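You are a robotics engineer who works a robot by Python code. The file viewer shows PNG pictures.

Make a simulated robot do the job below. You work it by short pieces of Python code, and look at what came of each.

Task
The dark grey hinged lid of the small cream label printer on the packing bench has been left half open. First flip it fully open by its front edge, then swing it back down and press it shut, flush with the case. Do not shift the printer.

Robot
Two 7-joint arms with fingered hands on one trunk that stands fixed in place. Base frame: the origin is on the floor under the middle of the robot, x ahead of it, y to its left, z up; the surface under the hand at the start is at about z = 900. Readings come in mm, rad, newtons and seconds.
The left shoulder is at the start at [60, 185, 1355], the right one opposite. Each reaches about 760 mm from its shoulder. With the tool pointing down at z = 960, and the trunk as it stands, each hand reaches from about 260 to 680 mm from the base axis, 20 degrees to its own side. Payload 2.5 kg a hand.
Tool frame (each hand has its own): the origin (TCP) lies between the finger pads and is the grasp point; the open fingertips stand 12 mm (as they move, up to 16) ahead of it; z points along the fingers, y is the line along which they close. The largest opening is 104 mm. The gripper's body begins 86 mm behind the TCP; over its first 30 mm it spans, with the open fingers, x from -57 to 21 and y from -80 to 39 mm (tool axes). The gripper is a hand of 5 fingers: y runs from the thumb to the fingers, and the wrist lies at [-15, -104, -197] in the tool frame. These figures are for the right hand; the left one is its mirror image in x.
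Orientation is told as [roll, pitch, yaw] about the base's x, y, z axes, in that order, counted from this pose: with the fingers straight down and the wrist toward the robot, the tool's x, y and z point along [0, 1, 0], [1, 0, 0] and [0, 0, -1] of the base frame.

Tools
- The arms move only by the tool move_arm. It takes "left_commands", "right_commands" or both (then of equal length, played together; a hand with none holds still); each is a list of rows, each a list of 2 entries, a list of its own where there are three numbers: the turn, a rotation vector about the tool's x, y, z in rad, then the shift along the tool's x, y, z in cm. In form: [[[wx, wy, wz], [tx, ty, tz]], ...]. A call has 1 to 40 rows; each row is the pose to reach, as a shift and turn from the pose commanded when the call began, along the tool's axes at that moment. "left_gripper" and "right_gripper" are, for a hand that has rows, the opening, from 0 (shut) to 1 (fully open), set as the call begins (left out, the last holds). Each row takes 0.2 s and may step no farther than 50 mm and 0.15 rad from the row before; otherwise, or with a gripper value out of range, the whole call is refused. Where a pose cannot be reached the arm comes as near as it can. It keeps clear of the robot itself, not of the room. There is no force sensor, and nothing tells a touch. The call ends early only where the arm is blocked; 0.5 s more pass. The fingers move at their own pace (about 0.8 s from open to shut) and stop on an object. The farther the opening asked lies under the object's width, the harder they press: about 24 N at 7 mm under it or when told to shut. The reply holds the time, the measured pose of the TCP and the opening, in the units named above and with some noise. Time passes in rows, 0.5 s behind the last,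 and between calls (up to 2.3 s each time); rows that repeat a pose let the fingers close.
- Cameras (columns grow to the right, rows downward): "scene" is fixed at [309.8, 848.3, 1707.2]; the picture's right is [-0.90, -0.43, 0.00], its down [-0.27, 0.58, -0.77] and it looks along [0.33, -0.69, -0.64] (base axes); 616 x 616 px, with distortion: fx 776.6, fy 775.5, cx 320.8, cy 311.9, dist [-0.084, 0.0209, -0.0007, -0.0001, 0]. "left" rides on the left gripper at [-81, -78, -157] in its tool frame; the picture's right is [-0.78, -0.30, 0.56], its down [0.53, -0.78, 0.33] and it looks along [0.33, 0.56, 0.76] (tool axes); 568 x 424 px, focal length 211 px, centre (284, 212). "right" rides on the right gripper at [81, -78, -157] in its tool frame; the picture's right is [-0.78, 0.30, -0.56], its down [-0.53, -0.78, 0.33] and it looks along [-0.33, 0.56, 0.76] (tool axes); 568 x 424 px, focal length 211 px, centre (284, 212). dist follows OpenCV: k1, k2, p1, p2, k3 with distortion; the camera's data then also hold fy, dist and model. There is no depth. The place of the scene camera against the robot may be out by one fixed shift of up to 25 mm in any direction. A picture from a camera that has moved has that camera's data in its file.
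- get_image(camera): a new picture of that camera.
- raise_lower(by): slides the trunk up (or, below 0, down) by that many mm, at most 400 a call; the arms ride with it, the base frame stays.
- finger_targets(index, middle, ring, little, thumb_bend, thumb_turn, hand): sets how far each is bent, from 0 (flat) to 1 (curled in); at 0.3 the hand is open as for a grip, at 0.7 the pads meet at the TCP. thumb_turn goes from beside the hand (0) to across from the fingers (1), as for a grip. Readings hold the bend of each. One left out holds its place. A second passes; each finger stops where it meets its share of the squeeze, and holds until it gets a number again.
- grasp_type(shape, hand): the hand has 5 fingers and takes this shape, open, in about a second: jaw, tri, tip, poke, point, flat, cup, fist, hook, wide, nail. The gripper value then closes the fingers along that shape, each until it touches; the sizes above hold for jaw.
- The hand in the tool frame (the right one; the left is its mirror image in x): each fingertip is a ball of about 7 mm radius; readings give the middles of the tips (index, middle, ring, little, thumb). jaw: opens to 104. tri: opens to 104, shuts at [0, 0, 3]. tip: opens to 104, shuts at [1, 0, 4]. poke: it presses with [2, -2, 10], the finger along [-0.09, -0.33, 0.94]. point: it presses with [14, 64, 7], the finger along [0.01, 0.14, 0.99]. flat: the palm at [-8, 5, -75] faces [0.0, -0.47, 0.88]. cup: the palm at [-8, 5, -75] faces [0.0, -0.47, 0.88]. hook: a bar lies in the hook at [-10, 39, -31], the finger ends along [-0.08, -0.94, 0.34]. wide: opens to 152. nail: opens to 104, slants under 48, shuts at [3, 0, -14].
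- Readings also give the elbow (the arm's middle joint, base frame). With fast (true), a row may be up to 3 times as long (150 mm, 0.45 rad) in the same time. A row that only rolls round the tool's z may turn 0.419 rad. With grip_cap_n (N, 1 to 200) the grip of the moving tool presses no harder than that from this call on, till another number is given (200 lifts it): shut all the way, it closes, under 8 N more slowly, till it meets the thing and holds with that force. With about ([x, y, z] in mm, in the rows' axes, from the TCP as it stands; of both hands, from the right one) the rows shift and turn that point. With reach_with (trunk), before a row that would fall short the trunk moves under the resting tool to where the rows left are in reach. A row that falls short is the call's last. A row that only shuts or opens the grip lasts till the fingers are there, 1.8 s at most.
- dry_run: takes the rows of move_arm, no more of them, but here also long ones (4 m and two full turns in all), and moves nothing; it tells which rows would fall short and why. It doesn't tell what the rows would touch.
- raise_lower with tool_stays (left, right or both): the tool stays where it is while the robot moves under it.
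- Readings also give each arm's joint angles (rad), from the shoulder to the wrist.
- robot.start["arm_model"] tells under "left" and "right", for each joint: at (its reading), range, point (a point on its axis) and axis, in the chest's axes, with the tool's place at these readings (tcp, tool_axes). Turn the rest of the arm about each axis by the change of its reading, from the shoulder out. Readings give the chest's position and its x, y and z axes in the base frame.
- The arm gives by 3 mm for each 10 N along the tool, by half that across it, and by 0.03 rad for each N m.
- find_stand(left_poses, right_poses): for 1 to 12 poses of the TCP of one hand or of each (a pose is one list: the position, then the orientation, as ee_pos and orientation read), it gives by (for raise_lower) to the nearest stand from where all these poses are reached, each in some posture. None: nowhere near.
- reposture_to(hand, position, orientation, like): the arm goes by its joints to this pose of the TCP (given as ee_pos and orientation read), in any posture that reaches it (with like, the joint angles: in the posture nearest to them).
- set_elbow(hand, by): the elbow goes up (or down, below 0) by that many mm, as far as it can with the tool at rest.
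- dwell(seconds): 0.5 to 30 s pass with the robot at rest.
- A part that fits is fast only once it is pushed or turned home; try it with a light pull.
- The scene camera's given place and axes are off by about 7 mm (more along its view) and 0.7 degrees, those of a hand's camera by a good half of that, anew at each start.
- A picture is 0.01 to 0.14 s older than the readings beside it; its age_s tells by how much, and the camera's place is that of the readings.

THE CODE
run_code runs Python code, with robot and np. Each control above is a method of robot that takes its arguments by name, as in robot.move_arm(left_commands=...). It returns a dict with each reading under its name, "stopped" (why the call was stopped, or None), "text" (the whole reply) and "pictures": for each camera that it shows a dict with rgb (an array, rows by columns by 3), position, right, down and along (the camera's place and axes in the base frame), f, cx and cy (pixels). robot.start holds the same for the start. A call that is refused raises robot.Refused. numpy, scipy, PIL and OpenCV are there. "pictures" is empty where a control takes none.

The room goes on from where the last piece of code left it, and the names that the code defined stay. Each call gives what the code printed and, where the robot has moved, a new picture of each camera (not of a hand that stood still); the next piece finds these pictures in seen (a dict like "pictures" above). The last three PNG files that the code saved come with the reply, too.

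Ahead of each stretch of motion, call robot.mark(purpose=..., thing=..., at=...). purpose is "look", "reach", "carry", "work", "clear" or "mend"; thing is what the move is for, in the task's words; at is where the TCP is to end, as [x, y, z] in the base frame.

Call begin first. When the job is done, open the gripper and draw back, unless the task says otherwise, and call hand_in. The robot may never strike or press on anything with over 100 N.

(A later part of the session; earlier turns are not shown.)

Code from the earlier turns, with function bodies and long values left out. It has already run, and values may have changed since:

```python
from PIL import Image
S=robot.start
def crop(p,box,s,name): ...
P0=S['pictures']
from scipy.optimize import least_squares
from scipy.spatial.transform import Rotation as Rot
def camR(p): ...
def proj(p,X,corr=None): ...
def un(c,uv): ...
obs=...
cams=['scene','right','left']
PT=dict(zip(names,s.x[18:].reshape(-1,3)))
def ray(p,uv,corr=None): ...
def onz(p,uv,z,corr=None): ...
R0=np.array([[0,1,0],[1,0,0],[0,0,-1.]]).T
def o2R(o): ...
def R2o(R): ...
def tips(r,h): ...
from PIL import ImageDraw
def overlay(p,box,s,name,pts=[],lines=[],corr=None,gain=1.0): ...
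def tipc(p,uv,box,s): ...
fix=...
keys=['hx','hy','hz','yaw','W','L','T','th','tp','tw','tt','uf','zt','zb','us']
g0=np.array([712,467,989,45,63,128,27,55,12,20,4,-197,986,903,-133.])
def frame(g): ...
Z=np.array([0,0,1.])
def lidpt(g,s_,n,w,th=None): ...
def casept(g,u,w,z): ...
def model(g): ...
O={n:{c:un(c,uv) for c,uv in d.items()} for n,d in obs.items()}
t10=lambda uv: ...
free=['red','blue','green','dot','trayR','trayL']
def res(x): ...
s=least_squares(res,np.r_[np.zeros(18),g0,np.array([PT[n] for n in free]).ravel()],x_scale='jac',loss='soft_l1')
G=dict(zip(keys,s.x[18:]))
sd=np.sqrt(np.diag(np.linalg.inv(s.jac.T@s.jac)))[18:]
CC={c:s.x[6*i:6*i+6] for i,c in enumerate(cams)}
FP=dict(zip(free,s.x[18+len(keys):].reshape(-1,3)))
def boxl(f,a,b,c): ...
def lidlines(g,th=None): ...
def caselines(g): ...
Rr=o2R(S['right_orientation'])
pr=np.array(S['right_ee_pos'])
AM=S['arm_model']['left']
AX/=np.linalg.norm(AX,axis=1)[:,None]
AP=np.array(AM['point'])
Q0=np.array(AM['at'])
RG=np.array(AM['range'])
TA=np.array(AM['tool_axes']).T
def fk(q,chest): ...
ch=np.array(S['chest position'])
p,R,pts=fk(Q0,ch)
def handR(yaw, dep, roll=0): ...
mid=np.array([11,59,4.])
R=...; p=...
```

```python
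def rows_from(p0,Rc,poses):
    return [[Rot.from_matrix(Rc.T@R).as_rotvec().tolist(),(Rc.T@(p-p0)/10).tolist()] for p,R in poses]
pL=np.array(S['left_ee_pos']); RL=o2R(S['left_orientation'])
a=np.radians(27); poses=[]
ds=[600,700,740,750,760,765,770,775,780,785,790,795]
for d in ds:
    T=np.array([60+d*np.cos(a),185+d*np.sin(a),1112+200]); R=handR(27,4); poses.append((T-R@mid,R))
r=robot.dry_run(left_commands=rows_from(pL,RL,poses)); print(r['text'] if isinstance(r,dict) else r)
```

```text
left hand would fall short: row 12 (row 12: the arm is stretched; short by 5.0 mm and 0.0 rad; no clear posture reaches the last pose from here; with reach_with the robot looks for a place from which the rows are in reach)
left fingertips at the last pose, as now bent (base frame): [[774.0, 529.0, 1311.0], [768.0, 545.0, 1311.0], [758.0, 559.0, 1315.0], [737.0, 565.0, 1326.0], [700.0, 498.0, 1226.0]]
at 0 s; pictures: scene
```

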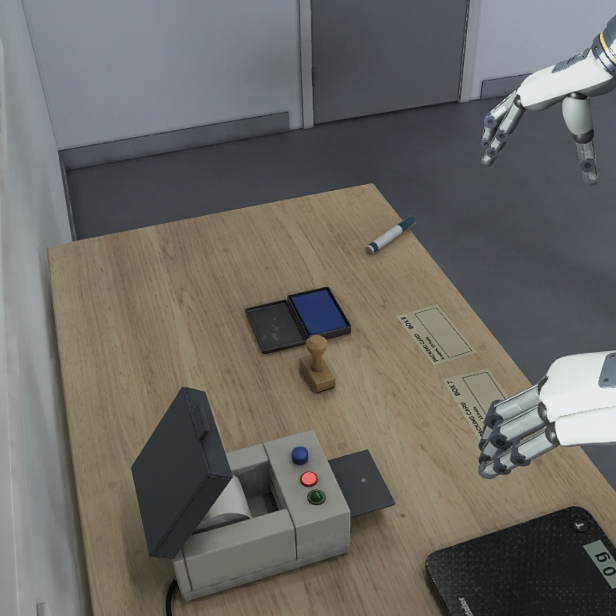

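```python
# hinge axis: a little behind the lid's rear lower edge (gap seen in the pictures)
H0,U,Wv=frame(G)
HG=H0+4*np.cos(np.radians(G['th']))*U-4*np.sin(np.radians(G['th']))*Z
LL=G['L']+4
def arc(s_,n,w,th):
    t=np.radians(th); return HG+s_*(-np.cos(t)*U+np.sin(t)*Z)+n*(np.sin(t)*U+np.cos(t)*Z)+w*Wv
pre=arc(LL+11,17,-6,37); Rpre=handR(33,2)
robot.mark(purpose='reach',thing='front edge of the printer lid',at=[float(v) for v in pre-Rpre@mid])
r=robot.finger_targets(index=0.05,middle=0.3,ring=0.3,little=0.1,thumb_bend=0.2,thumb_turn=0.0,hand='left')
print(r['text'])
```

```text
clock: 1.3
left_ee_pos: [311.0, 447.0, 1246.6]
left_orientation: [-0.001, -0.001, -0.002]
left_grip_width: 141.2
left_shape: fingers
left_bend: [0.12, 0.3, 0.3, 0.11, 0.17, 0.7]
left_fingertips: [[-10.3, 84.2, -11.7], [11.0, 59.1, 4.2], [27.6, 59.6, -0.5], [49.9, 70.2, -29.6], [-45.5, -68.7, -10.4]]
left_joint angles: [-0.606, 1.138, 1.306, 1.979, 1.461, -1.648, -0.012]
left_elbow: [10.2, 437.5, 1274.3]
right_ee_pos: [441.1, 40.5, 1264.6]
right_orientation: [0.0, 0.0, -0.002]
right_grip_width: 103.5
right_shape: jaw
right_bend: [0.3, 0.3, 0.3, 0.3, 0.3, 0.97]
right_fingertips: [[5.6, 57.7, 3.4], [-11.3, 59.1, 4.4], [-28.6, 58.5, 0.1], [-42.9, 57.9, -18.8], [0.6, -59.1, 1.9]]
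right_joint angles: [1.831, 0.248, -1.454, 1.785, -1.932, 1.665, -1.642]
right_elbow: [319.1, -230.9, 1426.0]
trunk travel left (down, up): [-750.0, 190.0]
chest position: [0.6, 0.5, 1355.5]
chest axes: [[1.0, 0.0, 0.0], [0.0, 1.0, 0.0], [0.0, 0.0, 1.0]]
at 1 s; pictures: scene, left
```

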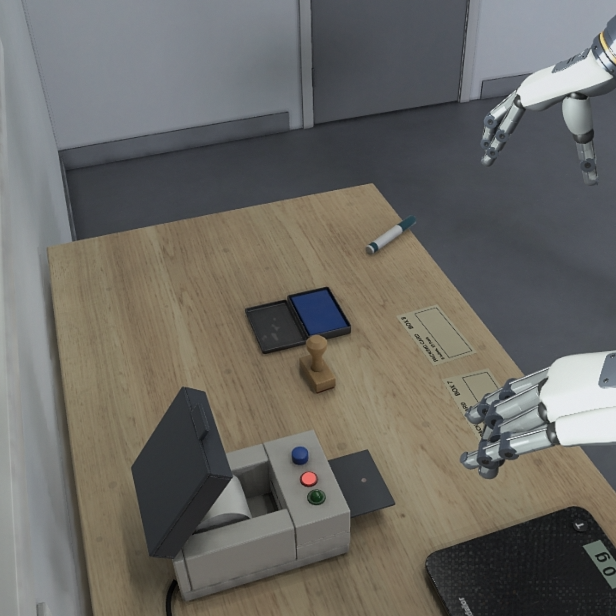

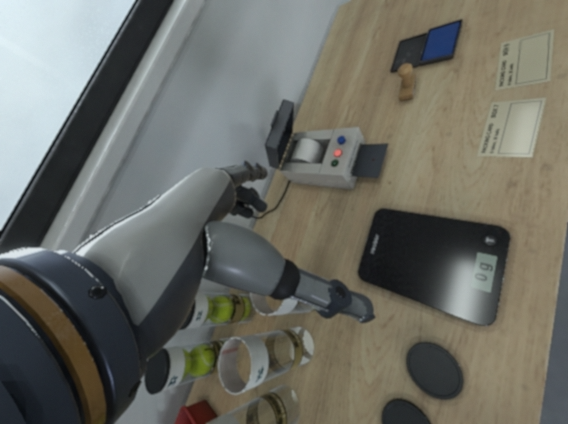

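```python
from scipy.spatial.transform import Slerp
cp=np.array([311.0,447.0,1246.6]); cR=o2R([-0.001,-0.001,-0.002])
def ease(n): 
    t=np.arange(1,n+1)/n; return 0.5*t+0.5*(3*t*t-2*t**3)
def blend(T0,Ra,T1,Rb,n,pt=mid,e=None):
    sl=Slerp([0,1],Rot.from_matrix([Ra,Rb])); out=[]
    for t in (ease(n) if e is None else e):
        R=sl(min(t,1)).as_matrix(); out.append((T0+(T1-T0)*t-R@pt,R))
    return out
def steps(poses,p0,R0_):
    a=[];b=[]
    for p,R in poses:
        a.append(np.linalg.norm(p-p0)); b.append(Rot.from_matrix(R0_.T@R).magnitude()); p0,R0_=p,R
    return round(max(a),1),round(max(b),3)
path1=blend(cp+cR@mid,cR,pre+200*Z,Rpre,11)
print(pre,steps(path1,cp,cR))
test=path1+[(arc(LL+11,17,-6,t)+200*Z-handR(33,5)@mid,handR(33,5)) for t in range(45,125,5)]
r=robot.dry_run(left_commands=rows_from(cp,cR,test)); print(r['text'])
r=robot.get_image(camera='left'); print(r['text'])
```

```text
[ 637.48  392.77 1089.7 ] (np.float64(35.3), 0.116)
every row is in reach
left fingertips at the last pose, as now bent (base frame): [[787.0, 510.0, 1333.0], [771.0, 525.0, 1304.0], [760.0, 538.0, 1308.0], [735.0, 548.0, 1336.0], [719.0, 424.0, 1223.0]]
taken
at 1 s; pictures: scene
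```

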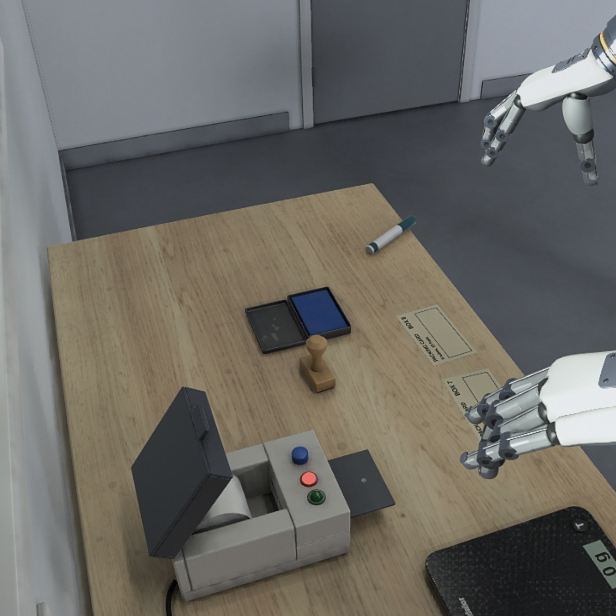

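```python
LOG=[]
def go(poses,**k):
    global cp,cR,last
    r=robot.move_arm(left_commands=rows_from(cp,cR,poses),**k)
    cp,cR=poses[-1][0].copy(),poses[-1][1].copy(); last=r; LOG.append(r)
    report(r); return r
def report(r):
    e=Rot.from_matrix(o2R(r['left_orientation'])@cR.T).as_rotvec()
    print('t',r['clock'],'stopped',r['stopped'],'pos err',np.array(r['left_ee_pos'])-cp,'rot err deg',np.degrees(e))
    print(' bend',r['left_bend'],'q',r['left_joint angles'],'elbow',r['left_elbow'],'chest',r['chest position'])
    T=tips(r,'left'); print(' tips u,w,z',np.c_[(T-HG)@U,(T-HG)@Wv,T[:,2]].round(1).tolist())
r=go(path1); print(r['text'])
```

```text
t 4.0 stopped None pos err [ 0.32 -1.92 -0.5 ] rot err deg [-0.04  0.26 -0.04]
 bend [0.05, 0.3, 0.3, 0.09, 0.25, 0.04] q [-1.038, 2.325, 0.595, 1.756, 0.18, -1.257, 2.171] elbow [234.3, 374.1, 1439.3] chest [0.6, 0.5, 1355.5]
 tips u,w,z [[-104.6, -30.2, 1328.5], [-103.7, -7.8, 1289.0], [-103.5, 9.1, 1292.5], [-113.4, 32.4, 1319.9], [-252.7, -99.1, 1271.1]]
clock: 4.0
left_ee_pos: [608.8, 358.9, 1247.3]
left_orientation: [0.003, -0.851, 0.573]
left_grip_width: 157.7
left_shape: fingers
left_bend: [0.05, 0.3, 0.3, 0.09, 0.25, 0.04]
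left_fingertips: [[-11.0, 91.3, -19.1], [11.0, 59.1, 4.2], [27.6, 59.6, -0.5], [48.4, 70.7, -29.4], [-108.9, -38.0, -79.8]]
left_joint angles: [-1.038, 2.325, 0.595, 1.756, 0.18, -1.257, 2.171]
left_elbow: [234.3, 374.1, 1439.3]
right_ee_pos: [441.2, 40.5, 1264.6]
right_orientation: [0.0, 0.0, -0.002]
right_grip_width: 103.5
right_shape: jaw
right_bend: [0.3, 0.3, 0.3, 0.3, 0.3, 0.97]
right_fingertips: [[5.6, 57.7, 3.4], [-11.3, 59.1, 4.4], [-28.6, 58.5, 0.1], [-42.9, 57.9, -18.8], [0.6, -59.1, 1.9]]
right_joint angles: [1.831, 0.248, -1.454, 1.785, -1.932, 1.665, -1.642]
right_elbow: [319.1, -230.9, 1426.0]
left joints allow a turn about the tool's z of: [2.967, -0.698]
trunk travel left (down, up): [-750.0, 190.0]
chest position: [0.6, 0.5, 1355.5]
chest axes: [[1.0, 0.0, 0.0], [0.0, 1.0, 0.0], [0.0, 0.0, 1.0]]
at 4 s; pictures: scene, left
```

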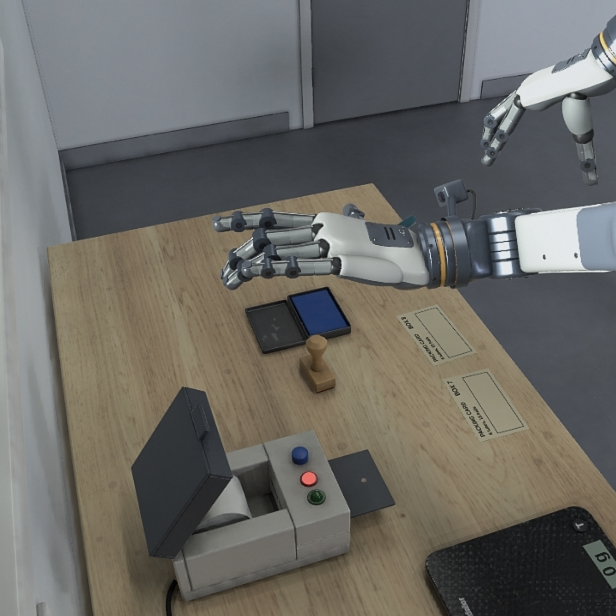

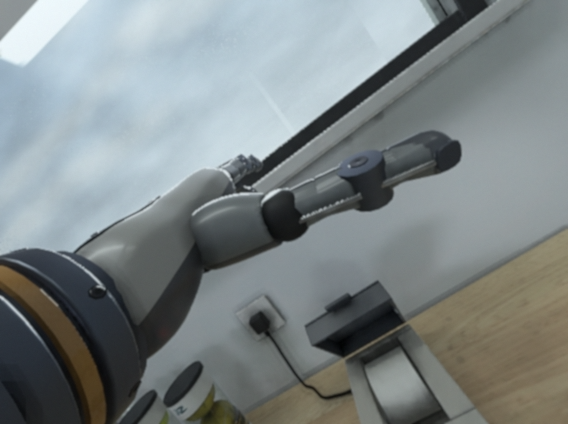

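```python
P1=dict(seen); R1=last
def cl(p,c): # left-camera correction carried along with the camera
    return np.r_[camR(p).T@camR(P0['left'])@c[:3],c[3:]]
overlay(P1['scene'],(205,190,325,300),8,'a.png',pts=tips(R1,'left'),corr=CC['scene'])
overlay(P1['left'],(290,270,490,424),6,'b.png',lines=lidlines(G)+caselines(G),corr=cl(P1['left'],CC['left']),gain=1.6)
overlay(P1['left'],(290,270,490,424),6,'c.png',gain=1.8)
```

```text
at 4 s; pictures: a.png, b.png, c.png
```

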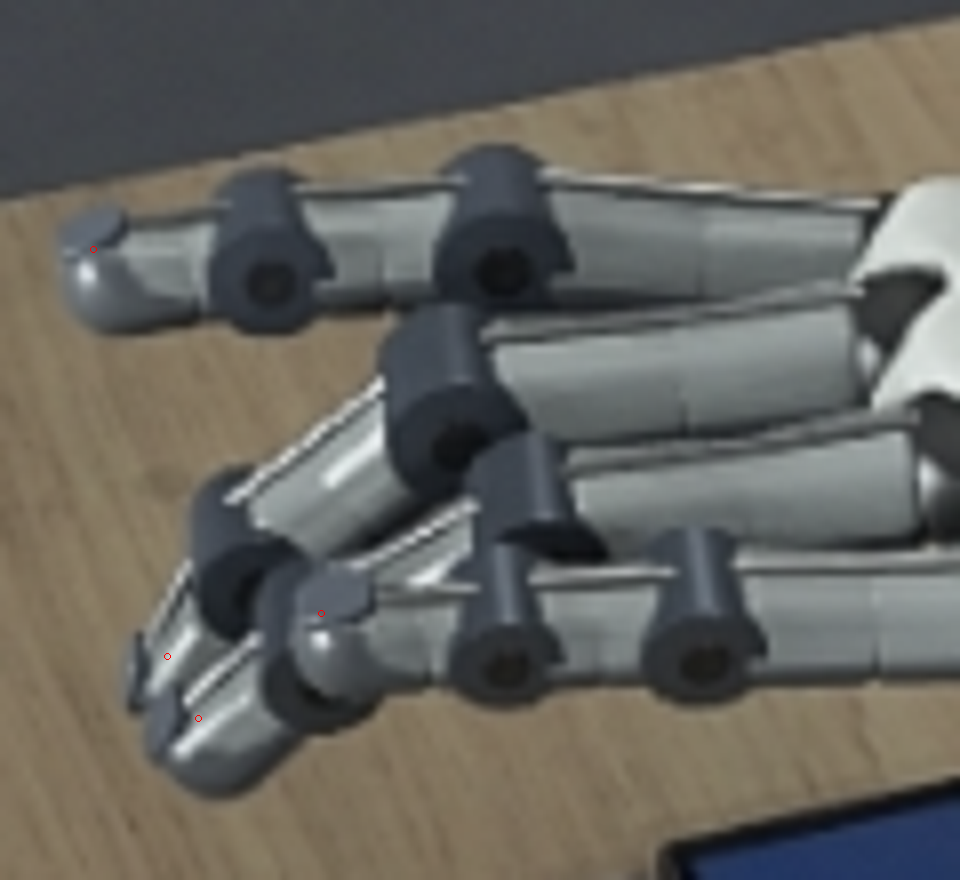

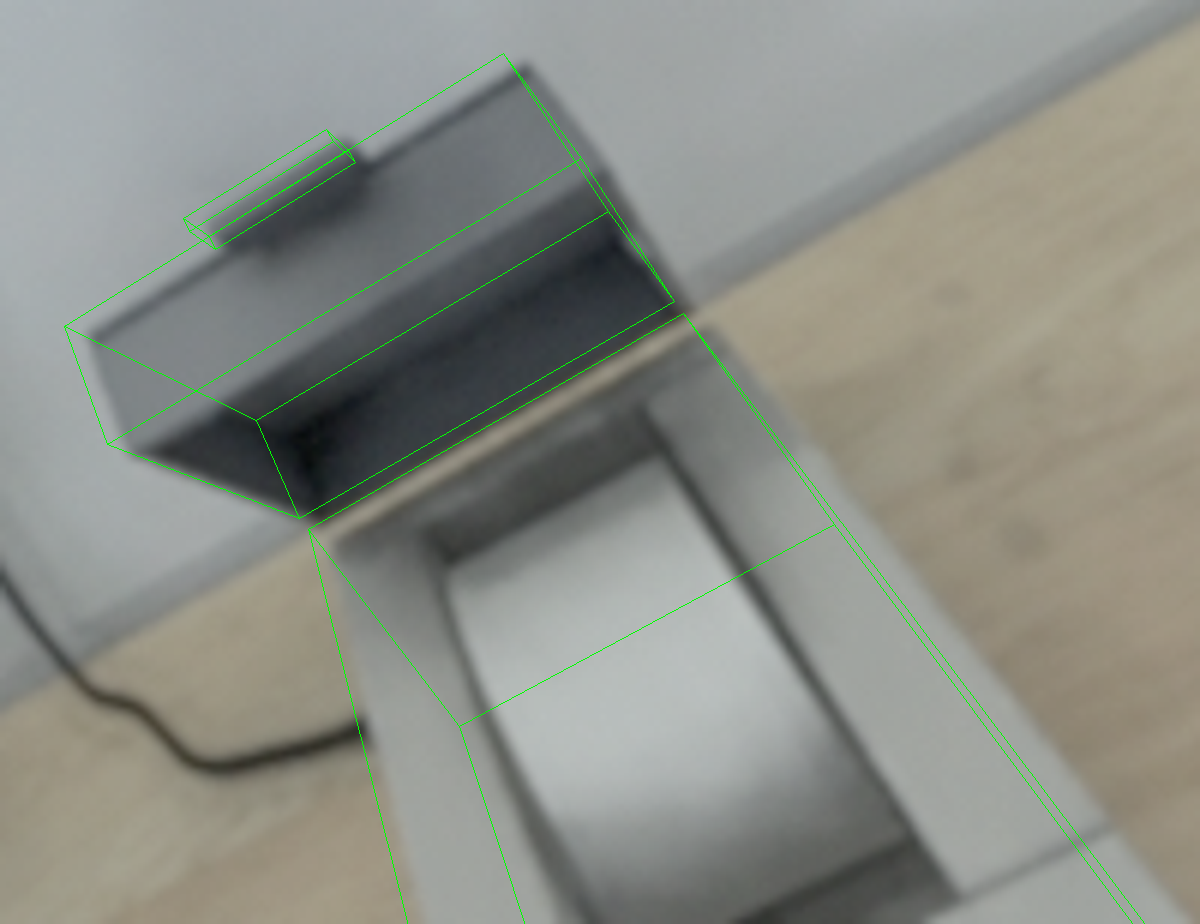

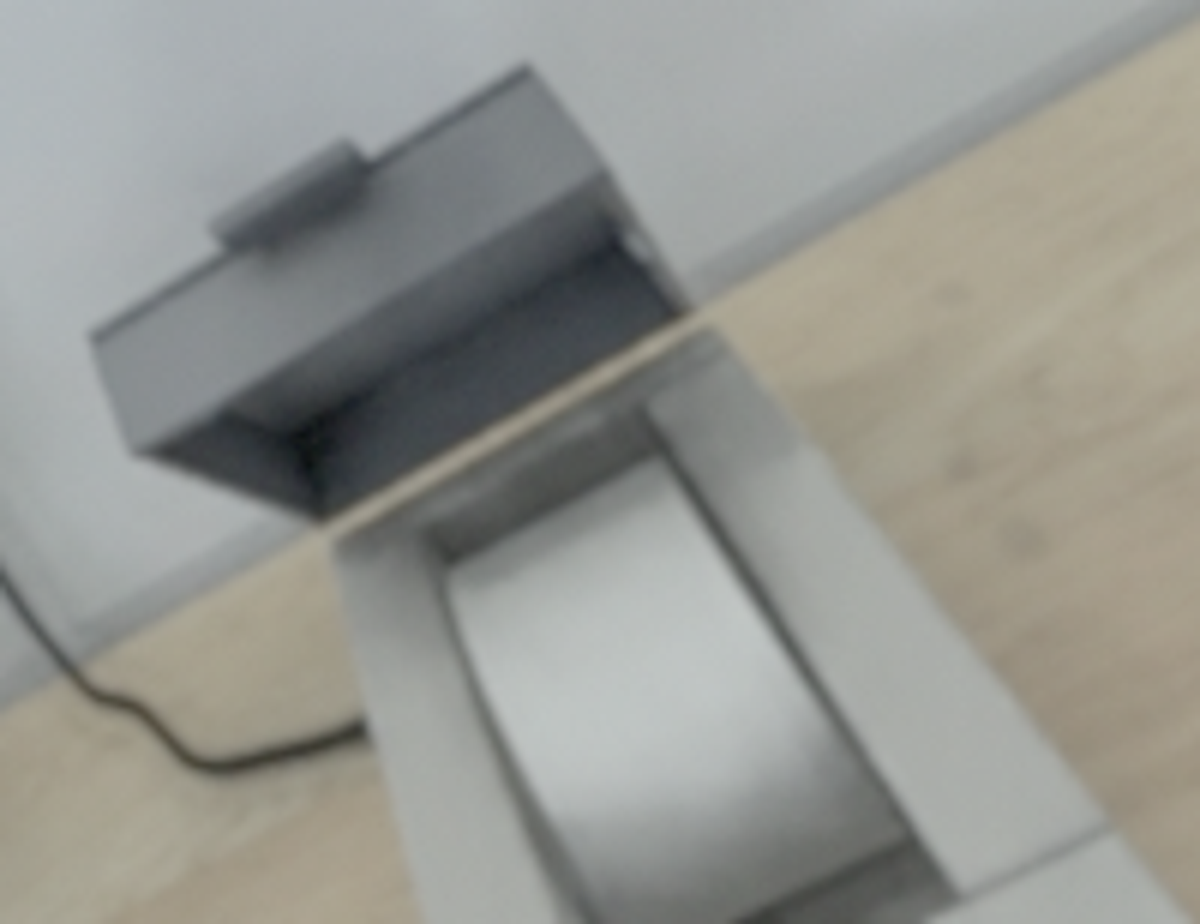

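```python
OB=[(P0[c],c,n,uv,0.6) for n in O for c,uv in O[n].items()]
t6=lambda uv:tipc(0,uv,(290,270),6)
for n,uv in dict(lTFR=(527,62),lBFR=(606,170),lTFL=(88,336),lBFL=(130,453),lBBL=(322,524),cTBL=(332,545),seamR=(1112,828),tabRt=(346,137),tabLt=(208,224)).items():
    OB.append((P1['left'],'left',n,t6(uv),0.6))
FX=[(P0[c],c,X,uv,2.0) for c,X,uv in fix]
T1=tips(R1,'left'); t8=lambda uv:tipc(0,uv,(205,190),8)
FX+=[(P1['scene'],'scene',T1[0],t8((118,272)),1.5),(P1['scene'],'scene',T1[2],t8((208,737)),1.5),(P1['scene'],'scene',T1[3],t8((350,635)),1.5)]
def cor(p,c,C): return cl(p,C[c]) if c=='left' else C[c]
def res(x):
    C={c:x[6*i:6*i+6] for i,c in enumerate(cams)}
    g=dict(zip(keys,x[18:18+len(keys)])); M=model(g); M.update(zip(free,x[18+len(keys):].reshape(-1,3))); r=[]
    for p,c,n,uv,sg in OB: r+=list((proj(p,M[n],cor(p,c,C))[0]-uv)/sg)
    for p,c,X,uv,sg in FX: r+=list((proj(p,X,cor(p,c,C))[0]-uv)/sg)
    r+=list(C['scene'][:3]/14)+list(C['scene'][3:]/0.01)
    for c in ['right','left']: r+=list(C[c][:3]/3)+list(C[c][3:]/0.006)
    return np.array(r)
def fit():
    global s,G,CC,FP,H0,U,Wv,HG,LL
    s=least_squares(res,s.x,x_scale='jac',loss='soft_l1')
    print(s.cost); print(s.x[:18].reshape(3,6)*[1,1,1,57.3,57.3,57.3])
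    G=dict(zip(keys,s.x[18:])); sd=np.sqrt(np.diag(np.linalg.inv(s.jac.T@s.jac)))[18:]
    print([(k,round(float(G[k]),1),round(float(e),1)) for k,e in zip(keys,sd)])
    CC={c:s.x[6*i:6*i+6] for i,c in enumerate(cams)}
    FP=dict(zip(free,s.x[18+len(keys):].reshape(-1,3)))
    print('fix res px',[ (proj(p,X,cor(p,c,CC))[0]-uv).round(1).tolist() for p,c,X,uv,sg in FX])
    H0,U,Wv=frame(G); HG=H0+4*np.cos(np.radians(G['th']))*U-4*np.sin(np.radians(G['th']))*Z; LL=G['L']+4
fit(); report(last)
for t in (55,): 
    for nm,X in dict(rim=arc(LL,0,0,t),tab=arc(LL+G['tp'],24,0,t)).items(): print(nm,(X-HG)@U,X[2])
```

```text
43.828277635218114
[[10.48 -0.28 -8.88 -0.2   0.75 -0.62]
 [ 1.99 -1.84 -1.4   0.02 -0.11 -0.21]
 [-2.39 -0.69  0.02  0.01 -0.2  -0.3 ]]
[('hx', 709.8, 1.6), ('hy', 465.9, 1.7), ('hz', 990.6, 3.3), ('yaw', 44.5, 0.2), ('W', 62.5, 0.4), ('L', 127.9, 1.3), ('T', 27.5, 0.4), ('th', 54.9, 0.3), ('tp', 15.6, 0.7), ('tw', 19.4, 0.5), ('tt', 3.3, 0.8), ('uf', -195.1, 1.3), ('zt', 985.6, 3.3), ('zb', 905.5, 4.2), ('us', -132.7, 1.0)]
fix res px [[0.4, 0.1], [-0.0, 0.2], [3.4, 1.5], [-1.1, -0.7], [1.0, -0.3], [-1.2, -0.5]]
t 4.0 stopped None pos err [ 0.32 -1.92 -0.5 ] rot err deg [-0.04  0.26 -0.04]
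 bend [0.05, 0.3, 0.3, 0.09, 0.25, 0.04] q [-1.038, 2.325, 0.595, 1.756, 0.18, -1.257, 2.171] elbow [234.3, 374.1, 1439.3] chest [0.6, 0.5, 1355.5]
 tips u,w,z [[-106.7, -25.6, 1328.5], [-105.9, -3.2, 1289.0], [-105.7, 13.7, 1292.5], [-115.7, 36.9, 1319.9], [-254.5, -95.2, 1271.1]]
rim -75.65994563372286 1095.3441101565793
tab -64.95171585594699 1121.8938962386185
at 4 s; pictures: none, as the robot has not moved
```

```python
robot.mark(purpose='reach',thing='front edge of the printer lid',at=[float(v) for v in cp-200*Z])
r=robot.raise_lower(by=-200); last=r; LOG.append(r); cp=cp-200*Z; report(r); print(r['right_ee_pos'])
```

```text
t 7.1 stopped None pos err [-0.78 -1.52 -0.8 ] rot err deg [ 0.28 -0.01  0.15]
 bend [0.05, 0.3, 0.3, 0.09, 0.23, 0.02] q [-1.031, 2.334, 0.579, 1.756, 0.176, -1.26, 2.185] elbow [236.9, 372.4, 1239.2] chest [-1.0, 0.4, 1155.2]
 tips u,w,z [[-107.8, -24.4, 1128.5], [-106.7, -2.0, 1089.0], [-106.6, 14.9, 1092.5], [-116.9, 38.0, 1119.9], [-257.8, -92.9, 1073.5]]
[441.0, 40.3, 1065.6]
at 7 s; pictures: scene, right, left
```

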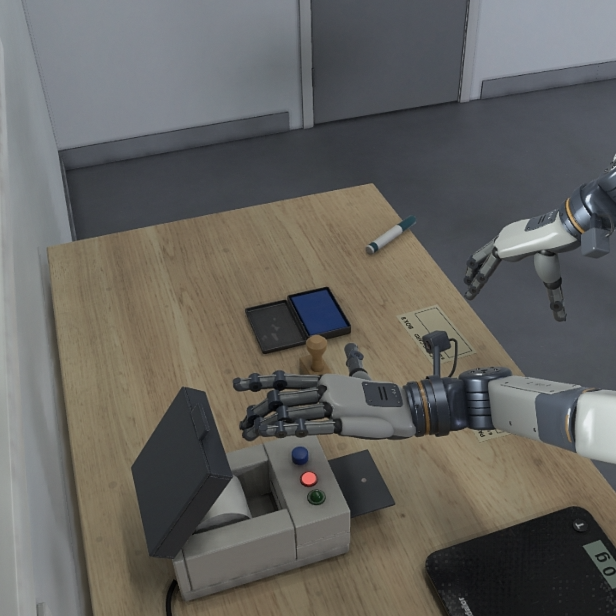

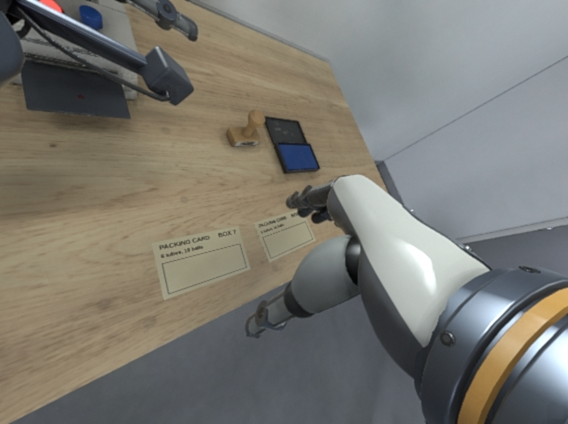

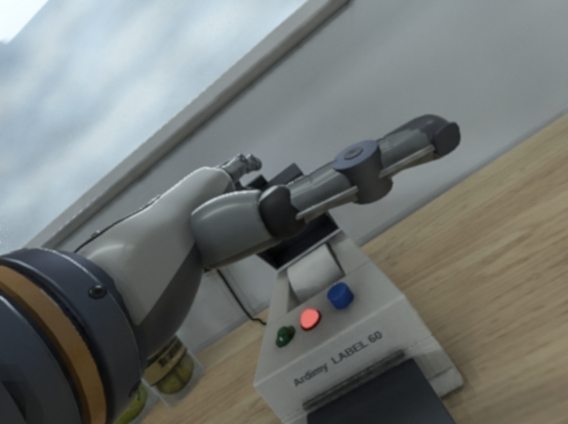

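```python
P2=dict(seen); R2=last
overlay(P2['scene'],(170,360,330,490),7,'a.png',pts=tips(R2,'left'),lines=lidlines(G),corr=CC['scene'],gain=1.5)
overlay(P2['left'],(220,140,470,424),4,'b.png',pts=list(FP.values()),lines=lidlines(G)+caselines(G),corr=cl(P2['left'],CC['left']),gain=1.6)
overlay(P2['left'],(220,140,470,424),4,'c.png',gain=1.8)
```

```text
at 7 s; pictures: a.png, b.png, c.png
```

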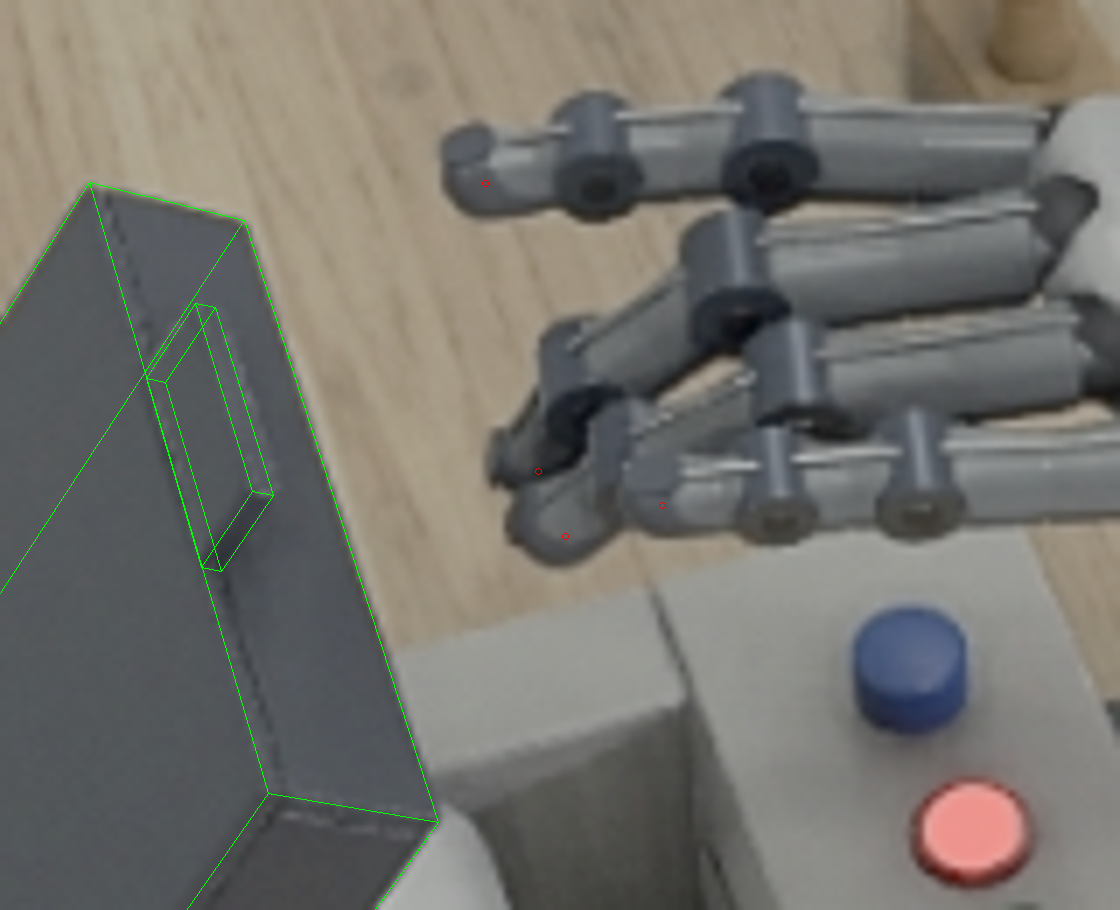

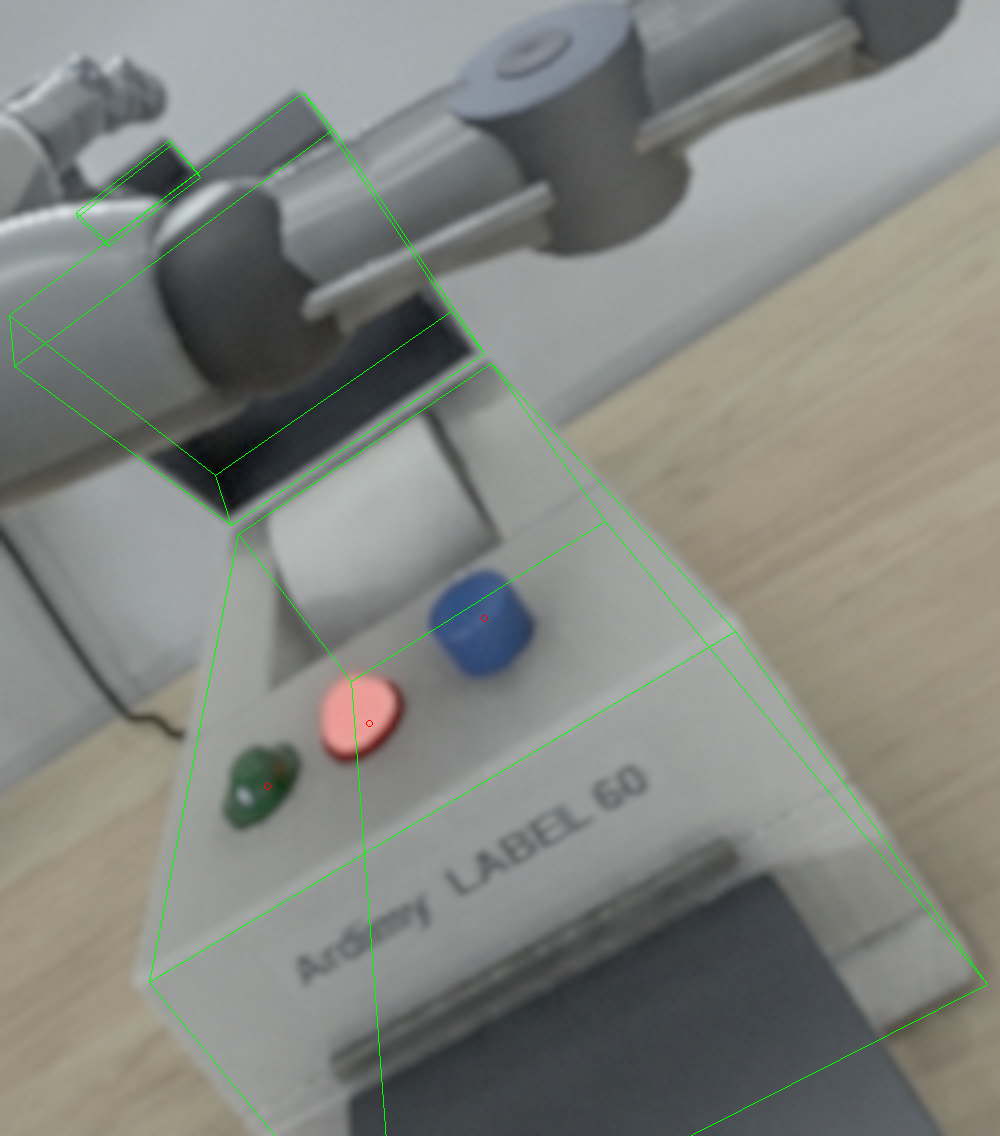

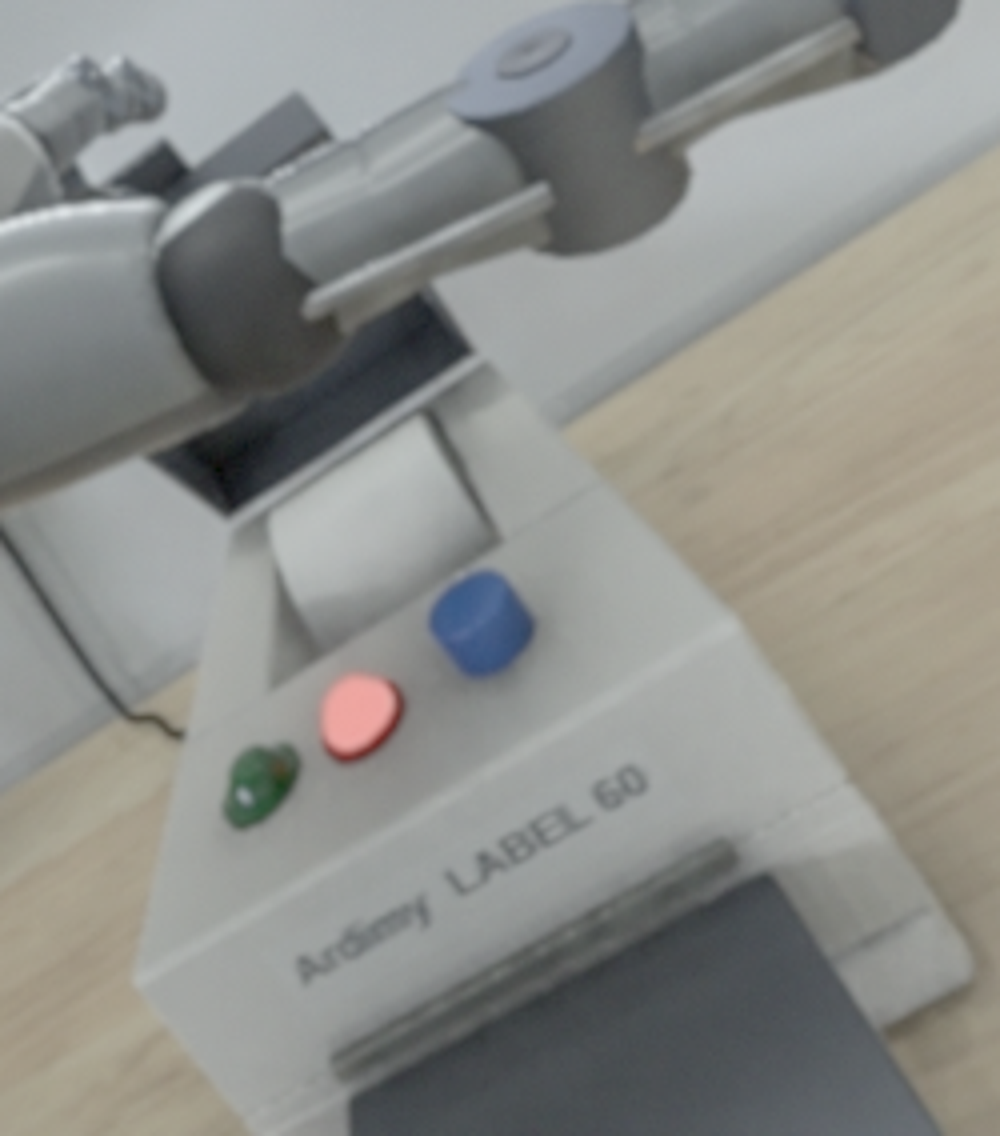

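```python
t4=lambda uv:tipc(0,uv,(220,140),4)
for n,uv in dict(lTFR=(297,90),tabRt=(165,137),cTFL=(134,982),cTFR=(738,618),seamR=(600,484),lBBL=(227,518),red=(358,714),blue=(473,612)).items():
    OB.append((P2['left'],'left',n,t4(uv),0.8))
T2=tips(R2,'left'); t7=lambda uv:tipc(0,uv,(170,360),7)
FX+=[(P2['scene'],'scene',T2[0],t7((488,172)),1.0),(P2['scene'],'scene',T2[2],t7((558,521)),1.0),(P2['scene'],'scene',T2[3],t7((665,493)),1.0)]
fit(); report(last); print(HG,LL)
def openpose(t,w=-6.,ds=11.):
    R=handR(np.interp(t,[37,100,120],[33,32,30]),np.interp(t,[37,70,110],[2,2,5]))
    return (arc(LL+ds,G['T']-G['tt']-7.5,w,t)-R@mid,R)
ths=[42,48,52,55,58,63,69,75,81,87,92,96,99,100]
path2=[openpose(t) for t in ths]
print(steps(path2,cp,cR))
r=robot.dry_run(left_commands=rows_from(cp,cR,path2+[openpose(t) for t in (105,110,115,120,125)])); print(r['text'])
```

```text
54.75933229359013
[[10.9   0.91 -9.24 -0.2   0.67 -0.56]
 [ 1.64  0.14 -1.82  0.05  0.04 -0.3 ]
 [-3.4   1.93 -2.08 -0.22 -0.09 -0.4 ]]
[('hx', 708.2, 1.1), ('hy', 467.6, 1.3), ('hz', 992.2, 1.8), ('yaw', 44.5, 0.2), ('W', 62.5, 0.3), ('L', 127.0, 0.9), ('T', 27.3, 0.4), ('th', 54.8, 0.3), ('tp', 15.5, 0.6), ('tw', 19.2, 0.5), ('tt', 3.2, 0.8), ('uf', -194.8, 0.8), ('zt', 987.3, 1.8), ('zb', 907.6, 2.5), ('us', -132.2, 0.7)]
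fix res px [[0.1, -0.4], [-0.4, -0.2], [3.4, 0.3], [-0.9, -1.8], [1.1, -1.3], [-1.1, -1.6], [-0.6, 0.7], [0.8, 1.2], [-0.5, 0.8]]
t 7.1 stopped None pos err [-0.78 -1.52 -0.8 ] rot err deg [ 0.28 -0.01  0.15]
 bend [0.05, 0.3, 0.3, 0.09, 0.23, 0.02] q [-1.031, 2.334, 0.579, 1.756, 0.176, -1.26, 2.185] elbow [236.9, 372.4, 1239.2] chest [-1.0, 0.4, 1155.2]
 tips u,w,z [[-107.7, -26.8, 1128.5], [-106.7, -4.4, 1089.0], [-106.6, 12.5, 1092.5], [-116.9, 35.7, 1119.9], [-257.8, -95.3, 1073.5]]
[709.83 469.17 988.98] 130.96497259572533
(np.float64(15.0), 0.008)
left hand would fall short: row 15, 16, 17, 18, 19 (row 15: joint 1, 2 at its end (1 is at the shoulder); short by 12.0 mm and 0.0 rad; no clear posture reaches the last pose from here; with reach_with the robot looks for a place from which the rows are in reach)
left fingertips at the last pose, as now bent (base frame): [[798.0, 515.0, 1134.0], [782.0, 531.0, 1095.0], [771.0, 545.0, 1098.0], [749.0, 556.0, 1127.0], [729.0, 363.0, 1087.0]]
at 7 s; pictures: scene
```

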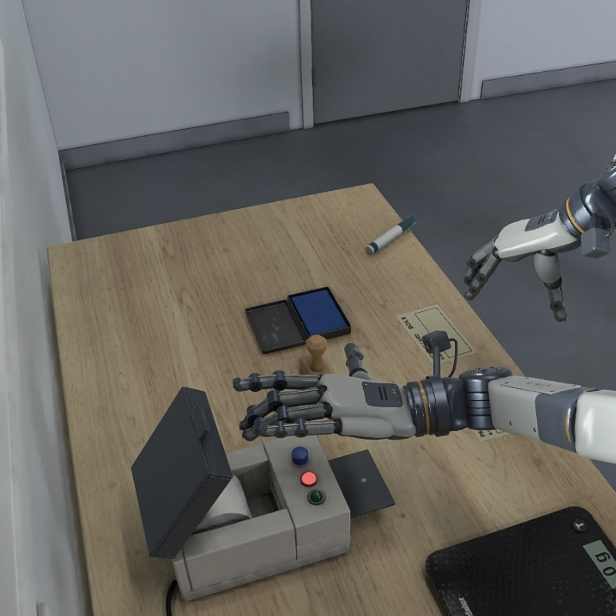

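```python
for nm,b,t in [('tube1',(322,294),(268,291)),('tube2',(298,346),(238,365))]:
    B=onz(P0['left'],b,907,CC['left'])
    print(nm,B,[ (z,onz(P0['left'],t,z,CC['left'])[:2].round().tolist()) for z in (1050,1080,1110,1140)])
qn=np.array(last['left_joint angles']); ch=np.array(last['chest position'])
p,R,pts=fk(qn,ch); print('fk check',p-np.array(last['left_ee_pos']))
def ik(p,R,qi,qref=None,wref=0.0,chest=None):
    chest=ch if chest is None else chest
    qref=qi if qref is None else qref
    def f(q):
        a,B,_=fk(q,chest); return np.r_[a-p,300*Rot.from_matrix(B@R.T).as_rotvec(),(wref+1e-2)*(q-qref)]
    o=least_squares(f,np.clip(qi,RG[:,0]+0.03,RG[:,1]-0.03),bounds=(RG[:,0]+0.02,RG[:,1]-0.02)); return o.x,np.linalg.norm(o.fun[:6])
# spheres of the left hand in the tool frame
HS=[(11,59,4,7),(11,64,-12,9),(11,61,-42,10),(28,60,0,7),(28,62,-16,9),(30,58,-45,10),(-11,91,-19,7),(-10,65,-44,10),(48,71,-29,7),(47,48,-55,10),(-10,28,-80,16),(15,28,-80,16),(42,22,-85,16),
    (-109,-38,-80,10),(-80,-35,-95,14),(-40,-30,-110,20),(15,-15,-115,42),(15,-55,-150,45),(-81,-78,-157,25),(15,-104,-197,45)]
HS=np.array(HS,float)
def dbox(X,org,axes,lo,hi):
    q=(X-org)@np.array(axes).T; return np.linalg.norm(np.maximum(0,np.maximum(np.array(lo)-q,q-np.array(hi))),axis=1)
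def clear(p,R,th,extra=None,S_=HS):
    X=p+S_[:,:3]@R.T; r=S_[:,3]
    if extra is not None: X=np.r_[X,extra]; r=np.r_[r,np.full(len(extra),50.)]
    t=np.radians(th); ax=[-np.cos(t)*U+np.sin(t)*Z,np.sin(t)*U+np.cos(t)*Z,Wv]
    dl=np.minimum(dbox(X,HG,ax,[4,0,-G['W']],[LL,G['T'],G['W']]),dbox(X,HG,ax,[LL,G['T']-G['tt'],-20],[LL+G['tp'],G['T'],20]))-r
    dc=dbox(X,HG,[U,Wv,Z],[G['uf']-2,-63,-85],[0,63,12])-r
    dt=np.min([np.hypot(np.maximum(0,np.linalg.norm(X[:,:2]-c,axis=1)-42),np.maximum(0,X[:,2]-1130)) for c in [(328,573),(245,654),(410,690)]],axis=0)-r
    return dl,dc,dt
def simjoint(q0,q1,n=21):
    out=[]
    for t in np.linspace(0,1,n):
        p,R,pts=fk(q0+(q1-q0)*t,ch); ex=np.array([pts[3]+(pts[5]-pts[3])*k for k in (0,.33,.66)])
        dl,dc,dt=clear(p,R,55,ex); out.append(np.r_[p,dl.min(),dc.min(),dt.min(),pts[3]])
    return np.array(out)
for tip,yaw in [((520,450,1130),30),((540,420,1130),30),((560,420,1120),33),((500,420,1130),25)]:
    R=handR(yaw,2); p=np.array(tip)-R@mid
    for qi in ([0.3,1.35,-0.4,2.0,0.2,-1.4,2.0],[0.8,1.2,-0.8,2.0,0.2,-1.4,2.0]):
        q,e=ik(p,R,np.array(qi),wref=0.5); o=simjoint(qn,q)
        d=o[-1,:3]-o[0,:3]; d/=np.linalg.norm(d); dev=np.linalg.norm(np.cross(o[:,:3]-o[0,:3],d),axis=1).max()
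        print(tip,q,round(e,1),'dev',round(dev),'zmin',o[:,2].min().round(),'clear lid,case,tube',o[:,3:6].min(0).round(),'elbow',o[-1,6:].round())
```

```text
tube1 [330.99 567.09 907.  ] [(1050, [351.0, 613.0]), (1080, [341.0, 592.0]), (1110, [330.0, 571.0]), (1140, [320.0, 550.0])]
tube2 [252.99 672.08 907.  ] [(1050, [255.0, 722.0]), (1080, [253.0, 692.0]), (1110, [251.0, 661.0]), (1140, [248.0, 631.0])]
fk check [0.09 1.15 0.44]
(520, 450, 1130) [ 0.28  1.67 -0.41  2.21  0.01 -1.13  1.7 ] 0.0 dev 67 zmin 1047.0 clear lid,case,tube [19. 77. 92.] elbow [  72.  455. 1178.]
(520, 450, 1130) [ 0.75  1.62 -0.84  2.21  0.01 -1.13  1.64] 0.0 dev 92 zmin 1047.0 clear lid,case,tube [19. 77. 60.] elbow [  70.  456. 1163.]
(540, 420, 1130) [ 0.5   1.36 -0.48  2.2  -0.01 -1.25  1.41] 0.0 dev 114 zmin 1047.0 clear lid,case,tube [17. 77. 68.] elbow [ 106.  448. 1107.]
(540, 420, 1130) [ 0.82  1.44 -0.85  2.2   0.   -1.25  1.51] 0.0 dev 129 zmin 1047.0 clear lid,case,tube [18. 77. 50.] elbow [ 106.  451. 1130.]
(560, 420, 1120) [ 0.63  1.21 -0.59  2.1  -0.09 -1.31  1.34] 0.0 dev 132 zmin 1047.0 clear lid,case,tube [17. 77. 42.] elbow [ 134.  434. 1080.]
(560, 420, 1120) [ 0.88  1.3  -0.9   2.1  -0.05 -1.32  1.46] 0.0 dev 140 zmin 1047.0 clear lid,case,tube [18. 77. 29.] elbow [ 135.  441. 1109.]
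(500, 420, 1130) [ 0.34  1.84 -0.55  2.35 -0.04 -1.09  1.89] 0.0 dev 73 zmin 1047.0 clear lid,case,tube [ 22.  77. 108.] elbow [  55.  449. 1218.]
(500, 420, 1130) [ 0.74  1.74 -0.88  2.35 -0.02 -1.09  1.74] 0.0 dev 106 zmin 1047.0 clear lid,case,tube [21. 77. 79.] elbow [  49.  454. 1185.]
at 7 s; pictures: none, as the robot has not moved
```

```python
import itertools
cand=[]
for x,y,z,yaw,q1 in itertools.product((530,555),(400,430,460),(1120,1150,1180),(22,33),(0.1,0.4)):
    R=handR(yaw,2); p=np.array([x,y,z])-R@mid
    qi=np.array([q1,1.35,-0.3,2.15,0.0,-1.25,1.4])
    def f(q):
        a,B,_=fk(q,ch); return np.r_[a-p,300*Rot.from_matrix(B@R.T).as_rotvec(),100*(q[0]-q1)]
    o_=least_squares(f,qi); q=o_.x
    if np.linalg.norm(o_.fun)>1 or q[1]>1.42 or q[3]>2.35: continue
    o=simjoint(qn,q,13); Lp=np.linalg.norm(np.diff(o[:,:3],axis=0),axis=1).sum()
    d=o[-1,:3]-o[0,:3]; d/=np.linalg.norm(d); dev=np.linalg.norm(np.cross(o[:,:3]-o[0,:3],d),axis=1).max()
    cand.append((o[:,5].min(),o[:,3].min(),dev,Lp,(x,y,z,yaw),q,o[-1,6:]))
for c in sorted(cand,key=lambda c:-c[0])[:25]: print('tube %.0f lid %.0f dev %.0f len %.0f'%c[:4],c[4],c[5],c[6].round())
```

```text
tube 87 lid 19 dev 117 len 319 (555, 400, 1150, 22) [ 0.4   1.36 -0.28  2.18  0.11 -1.08  1.29] [ 101.  448. 1106.]
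tube 80 lid 18 dev 119 len 326 (555, 400, 1120, 22) [ 0.4   1.41 -0.43  2.17 -0.02 -1.05  1.45] [  96.  450. 1114.]
tube 80 lid 17 dev 63 len 269 (530, 460, 1120, 33) [ 0.1   1.36 -0.09  2.15 -0.04 -1.18  1.41] [  85.  449. 1100.]
tube 75 lid 20 dev 141 len 365 (555, 400, 1180, 22) [ 0.41  1.05  0.    2.17  0.2  -1.18  0.85] [ 131.  419. 1039.]
tube 74 lid 21 dev 104 len 342 (530, 430, 1150, 33) [ 0.4   1.27 -0.25  2.21  0.02 -1.33  1.24] [ 110.  442. 1084.]
tube 66 lid 20 dev 104 len 346 (530, 430, 1120, 33) [ 0.4   1.34 -0.41  2.21 -0.06 -1.3   1.42] [ 103.  447. 1100.]
tube 58 lid 21 dev 74 len 363 (555, 460, 1150, 33) [ 0.4   1.17 -0.16  2.05  0.02 -1.2   1.11] [ 120.  432. 1062.]
tube 57 lid 20 dev 148 len 396 (530, 400, 1120, 33) [ 0.4   1.13 -0.34  2.25 -0.14 -1.41  1.23] [ 124.  427. 1051.]
tube 55 lid 19 dev 64 len 360 (555, 460, 1120, 33) [ 0.4   1.29 -0.35  2.05 -0.05 -1.16  1.35] [ 108.  443. 1087.]
tube 51 lid 19 dev 108 len 401 (555, 430, 1120, 33) [ 0.4   1.1  -0.28  2.1  -0.11 -1.26  1.18] [ 126.  424. 1046.]
tube 50 lid 21 dev 161 len 425 (530, 400, 1150, 33) [ 0.4   0.83 -0.08  2.26 -0.14 -1.42  0.83] [149. 384. 994.]
tube 39 lid 19 dev 170 len 459 (555, 400, 1120, 33) [ 0.4   0.84 -0.19  2.15 -0.22 -1.33  0.95] [148. 385. 995.]
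at 7 s; pictures: none, as the robot has not moved
```

```python
R=handR(28,2); p=np.array([545,445,1130])-R@mid; q1=0.18
def f(q):
    a,B,_=fk(q,ch); return np.r_[a-p,300*Rot.from_matrix(B@R.T).as_rotvec(),100*(q[0]-q1)]
q=least_squares(f,np.array([q1,1.35,-0.3,2.15,0.0,-1.25,1.4])).x
o=simjoint(qn,q,13); print(q); print(o[:,:6].round())
assert q[1]<1.45 and o[:,5].min()>65 and o[:,3].min()>14
robot.mark(purpose='mend',thing='arm posture for reaching the printer lid',at=[float(v) for v in p])
r=robot.reposture_to(hand='left',position=[float(v) for v in p],orientation=[float(v) for v in R2o(R)],like=[float(v) for v in q])
cp,cR=p.copy(),R.copy(); last=r; LOG.append(r); report(r); print(r['text'])
```

```text
[ 0.18  1.41 -0.15  2.13  0.02 -1.08  1.41]
[[ 608.  360. 1047.   23.   77.  159.]
 [ 594.  394. 1068.   17.   84.  149.]
 [ 578.  424. 1084.   25.   91.  142.]
 [ 561.  448. 1095.   43.   98.  136.]
 [ 544.  468. 1102.   64.  102.  125.]
 [ 529.  482. 1104.   83.  104.  112.]
 [ 517.  490. 1102.   95.  105.   98.]
 [ 507.  492. 1098.   99.  104.   89.]
 [ 502.  489. 1093.   99.  104.   85.]
 [ 500.  479. 1089.   95.  105.   87.]
 [ 501.  463. 1085.   87.  110.   95.]
 [ 506.  442. 1085.   75.  120.  109.]
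 [ 513.  416. 1088.   70.  127.  128.]]
t 9.9 stopped None pos err [ 0.58  0.1  -0.2 ] rot err deg [-0.08 -0.09  0.12]
 bend [0.05, 0.3, 0.3, 0.09, 0.22, 0.03] q [0.159, 1.401, -0.124, 2.131, 0.023, -1.082, 1.398] elbow [87.9, 451.5, 1111.1] chest [-0.6, -0.3, 1154.1]
 tips u,w,z [[-136.6, 76.0, 1169.4], [-133.8, 98.1, 1129.8], [-132.2, 114.9, 1133.2], [-140.3, 139.0, 1160.5], [-292.3, 20.7, 1115.3]]
clock: 9.9
left_ee_pos: [513.9, 415.8, 1087.9]
left_orientation: [-0.003, -0.856, 0.493]
left_grip_width: 158.0
left_shape: fingers
left_bend: [0.05, 0.3, 0.3, 0.09, 0.22, 0.03]
left_fingertips: [[-11.0, 91.3, -19.1], [11.0, 59.1, 4.2], [27.6, 59.6, -0.5], [48.4, 70.7, -29.4], [-107.9, -37.4, -84.5]]
left_joint angles: [0.159, 1.401, -0.124, 2.131, 0.023, -1.082, 1.398]
left_elbow: [87.9, 451.5, 1111.1]
right_ee_pos: [441.0, 40.2, 1065.1]
right_orientation: [0.0, 0.0, -0.002]
right_grip_width: 103.5
right_shape: jaw
right_bend: [0.3, 0.3, 0.3, 0.3, 0.3, 0.97]
right_fingertips: [[5.6, 57.7, 3.4], [-11.3, 59.1, 4.4], [-28.6, 58.5, 0.1], [-42.9, 57.9, -18.8], [0.6, -59.1, 1.9]]
right_joint angles: [1.833, 0.246, -1.452, 1.782, -1.932, 1.667, -1.642]
right_elbow: [317.6, -233.3, 1227.1]
trunk travel left (down, up): [-550.0, 390.0]
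chest position: [-0.6, -0.3, 1154.1]
chest axes: [[1.0, 0.0, 0.0], [0.0, 1.0, 0.0], [0.0, 0.0, 1.0]]
at 10 s; pictures: scene, left
```

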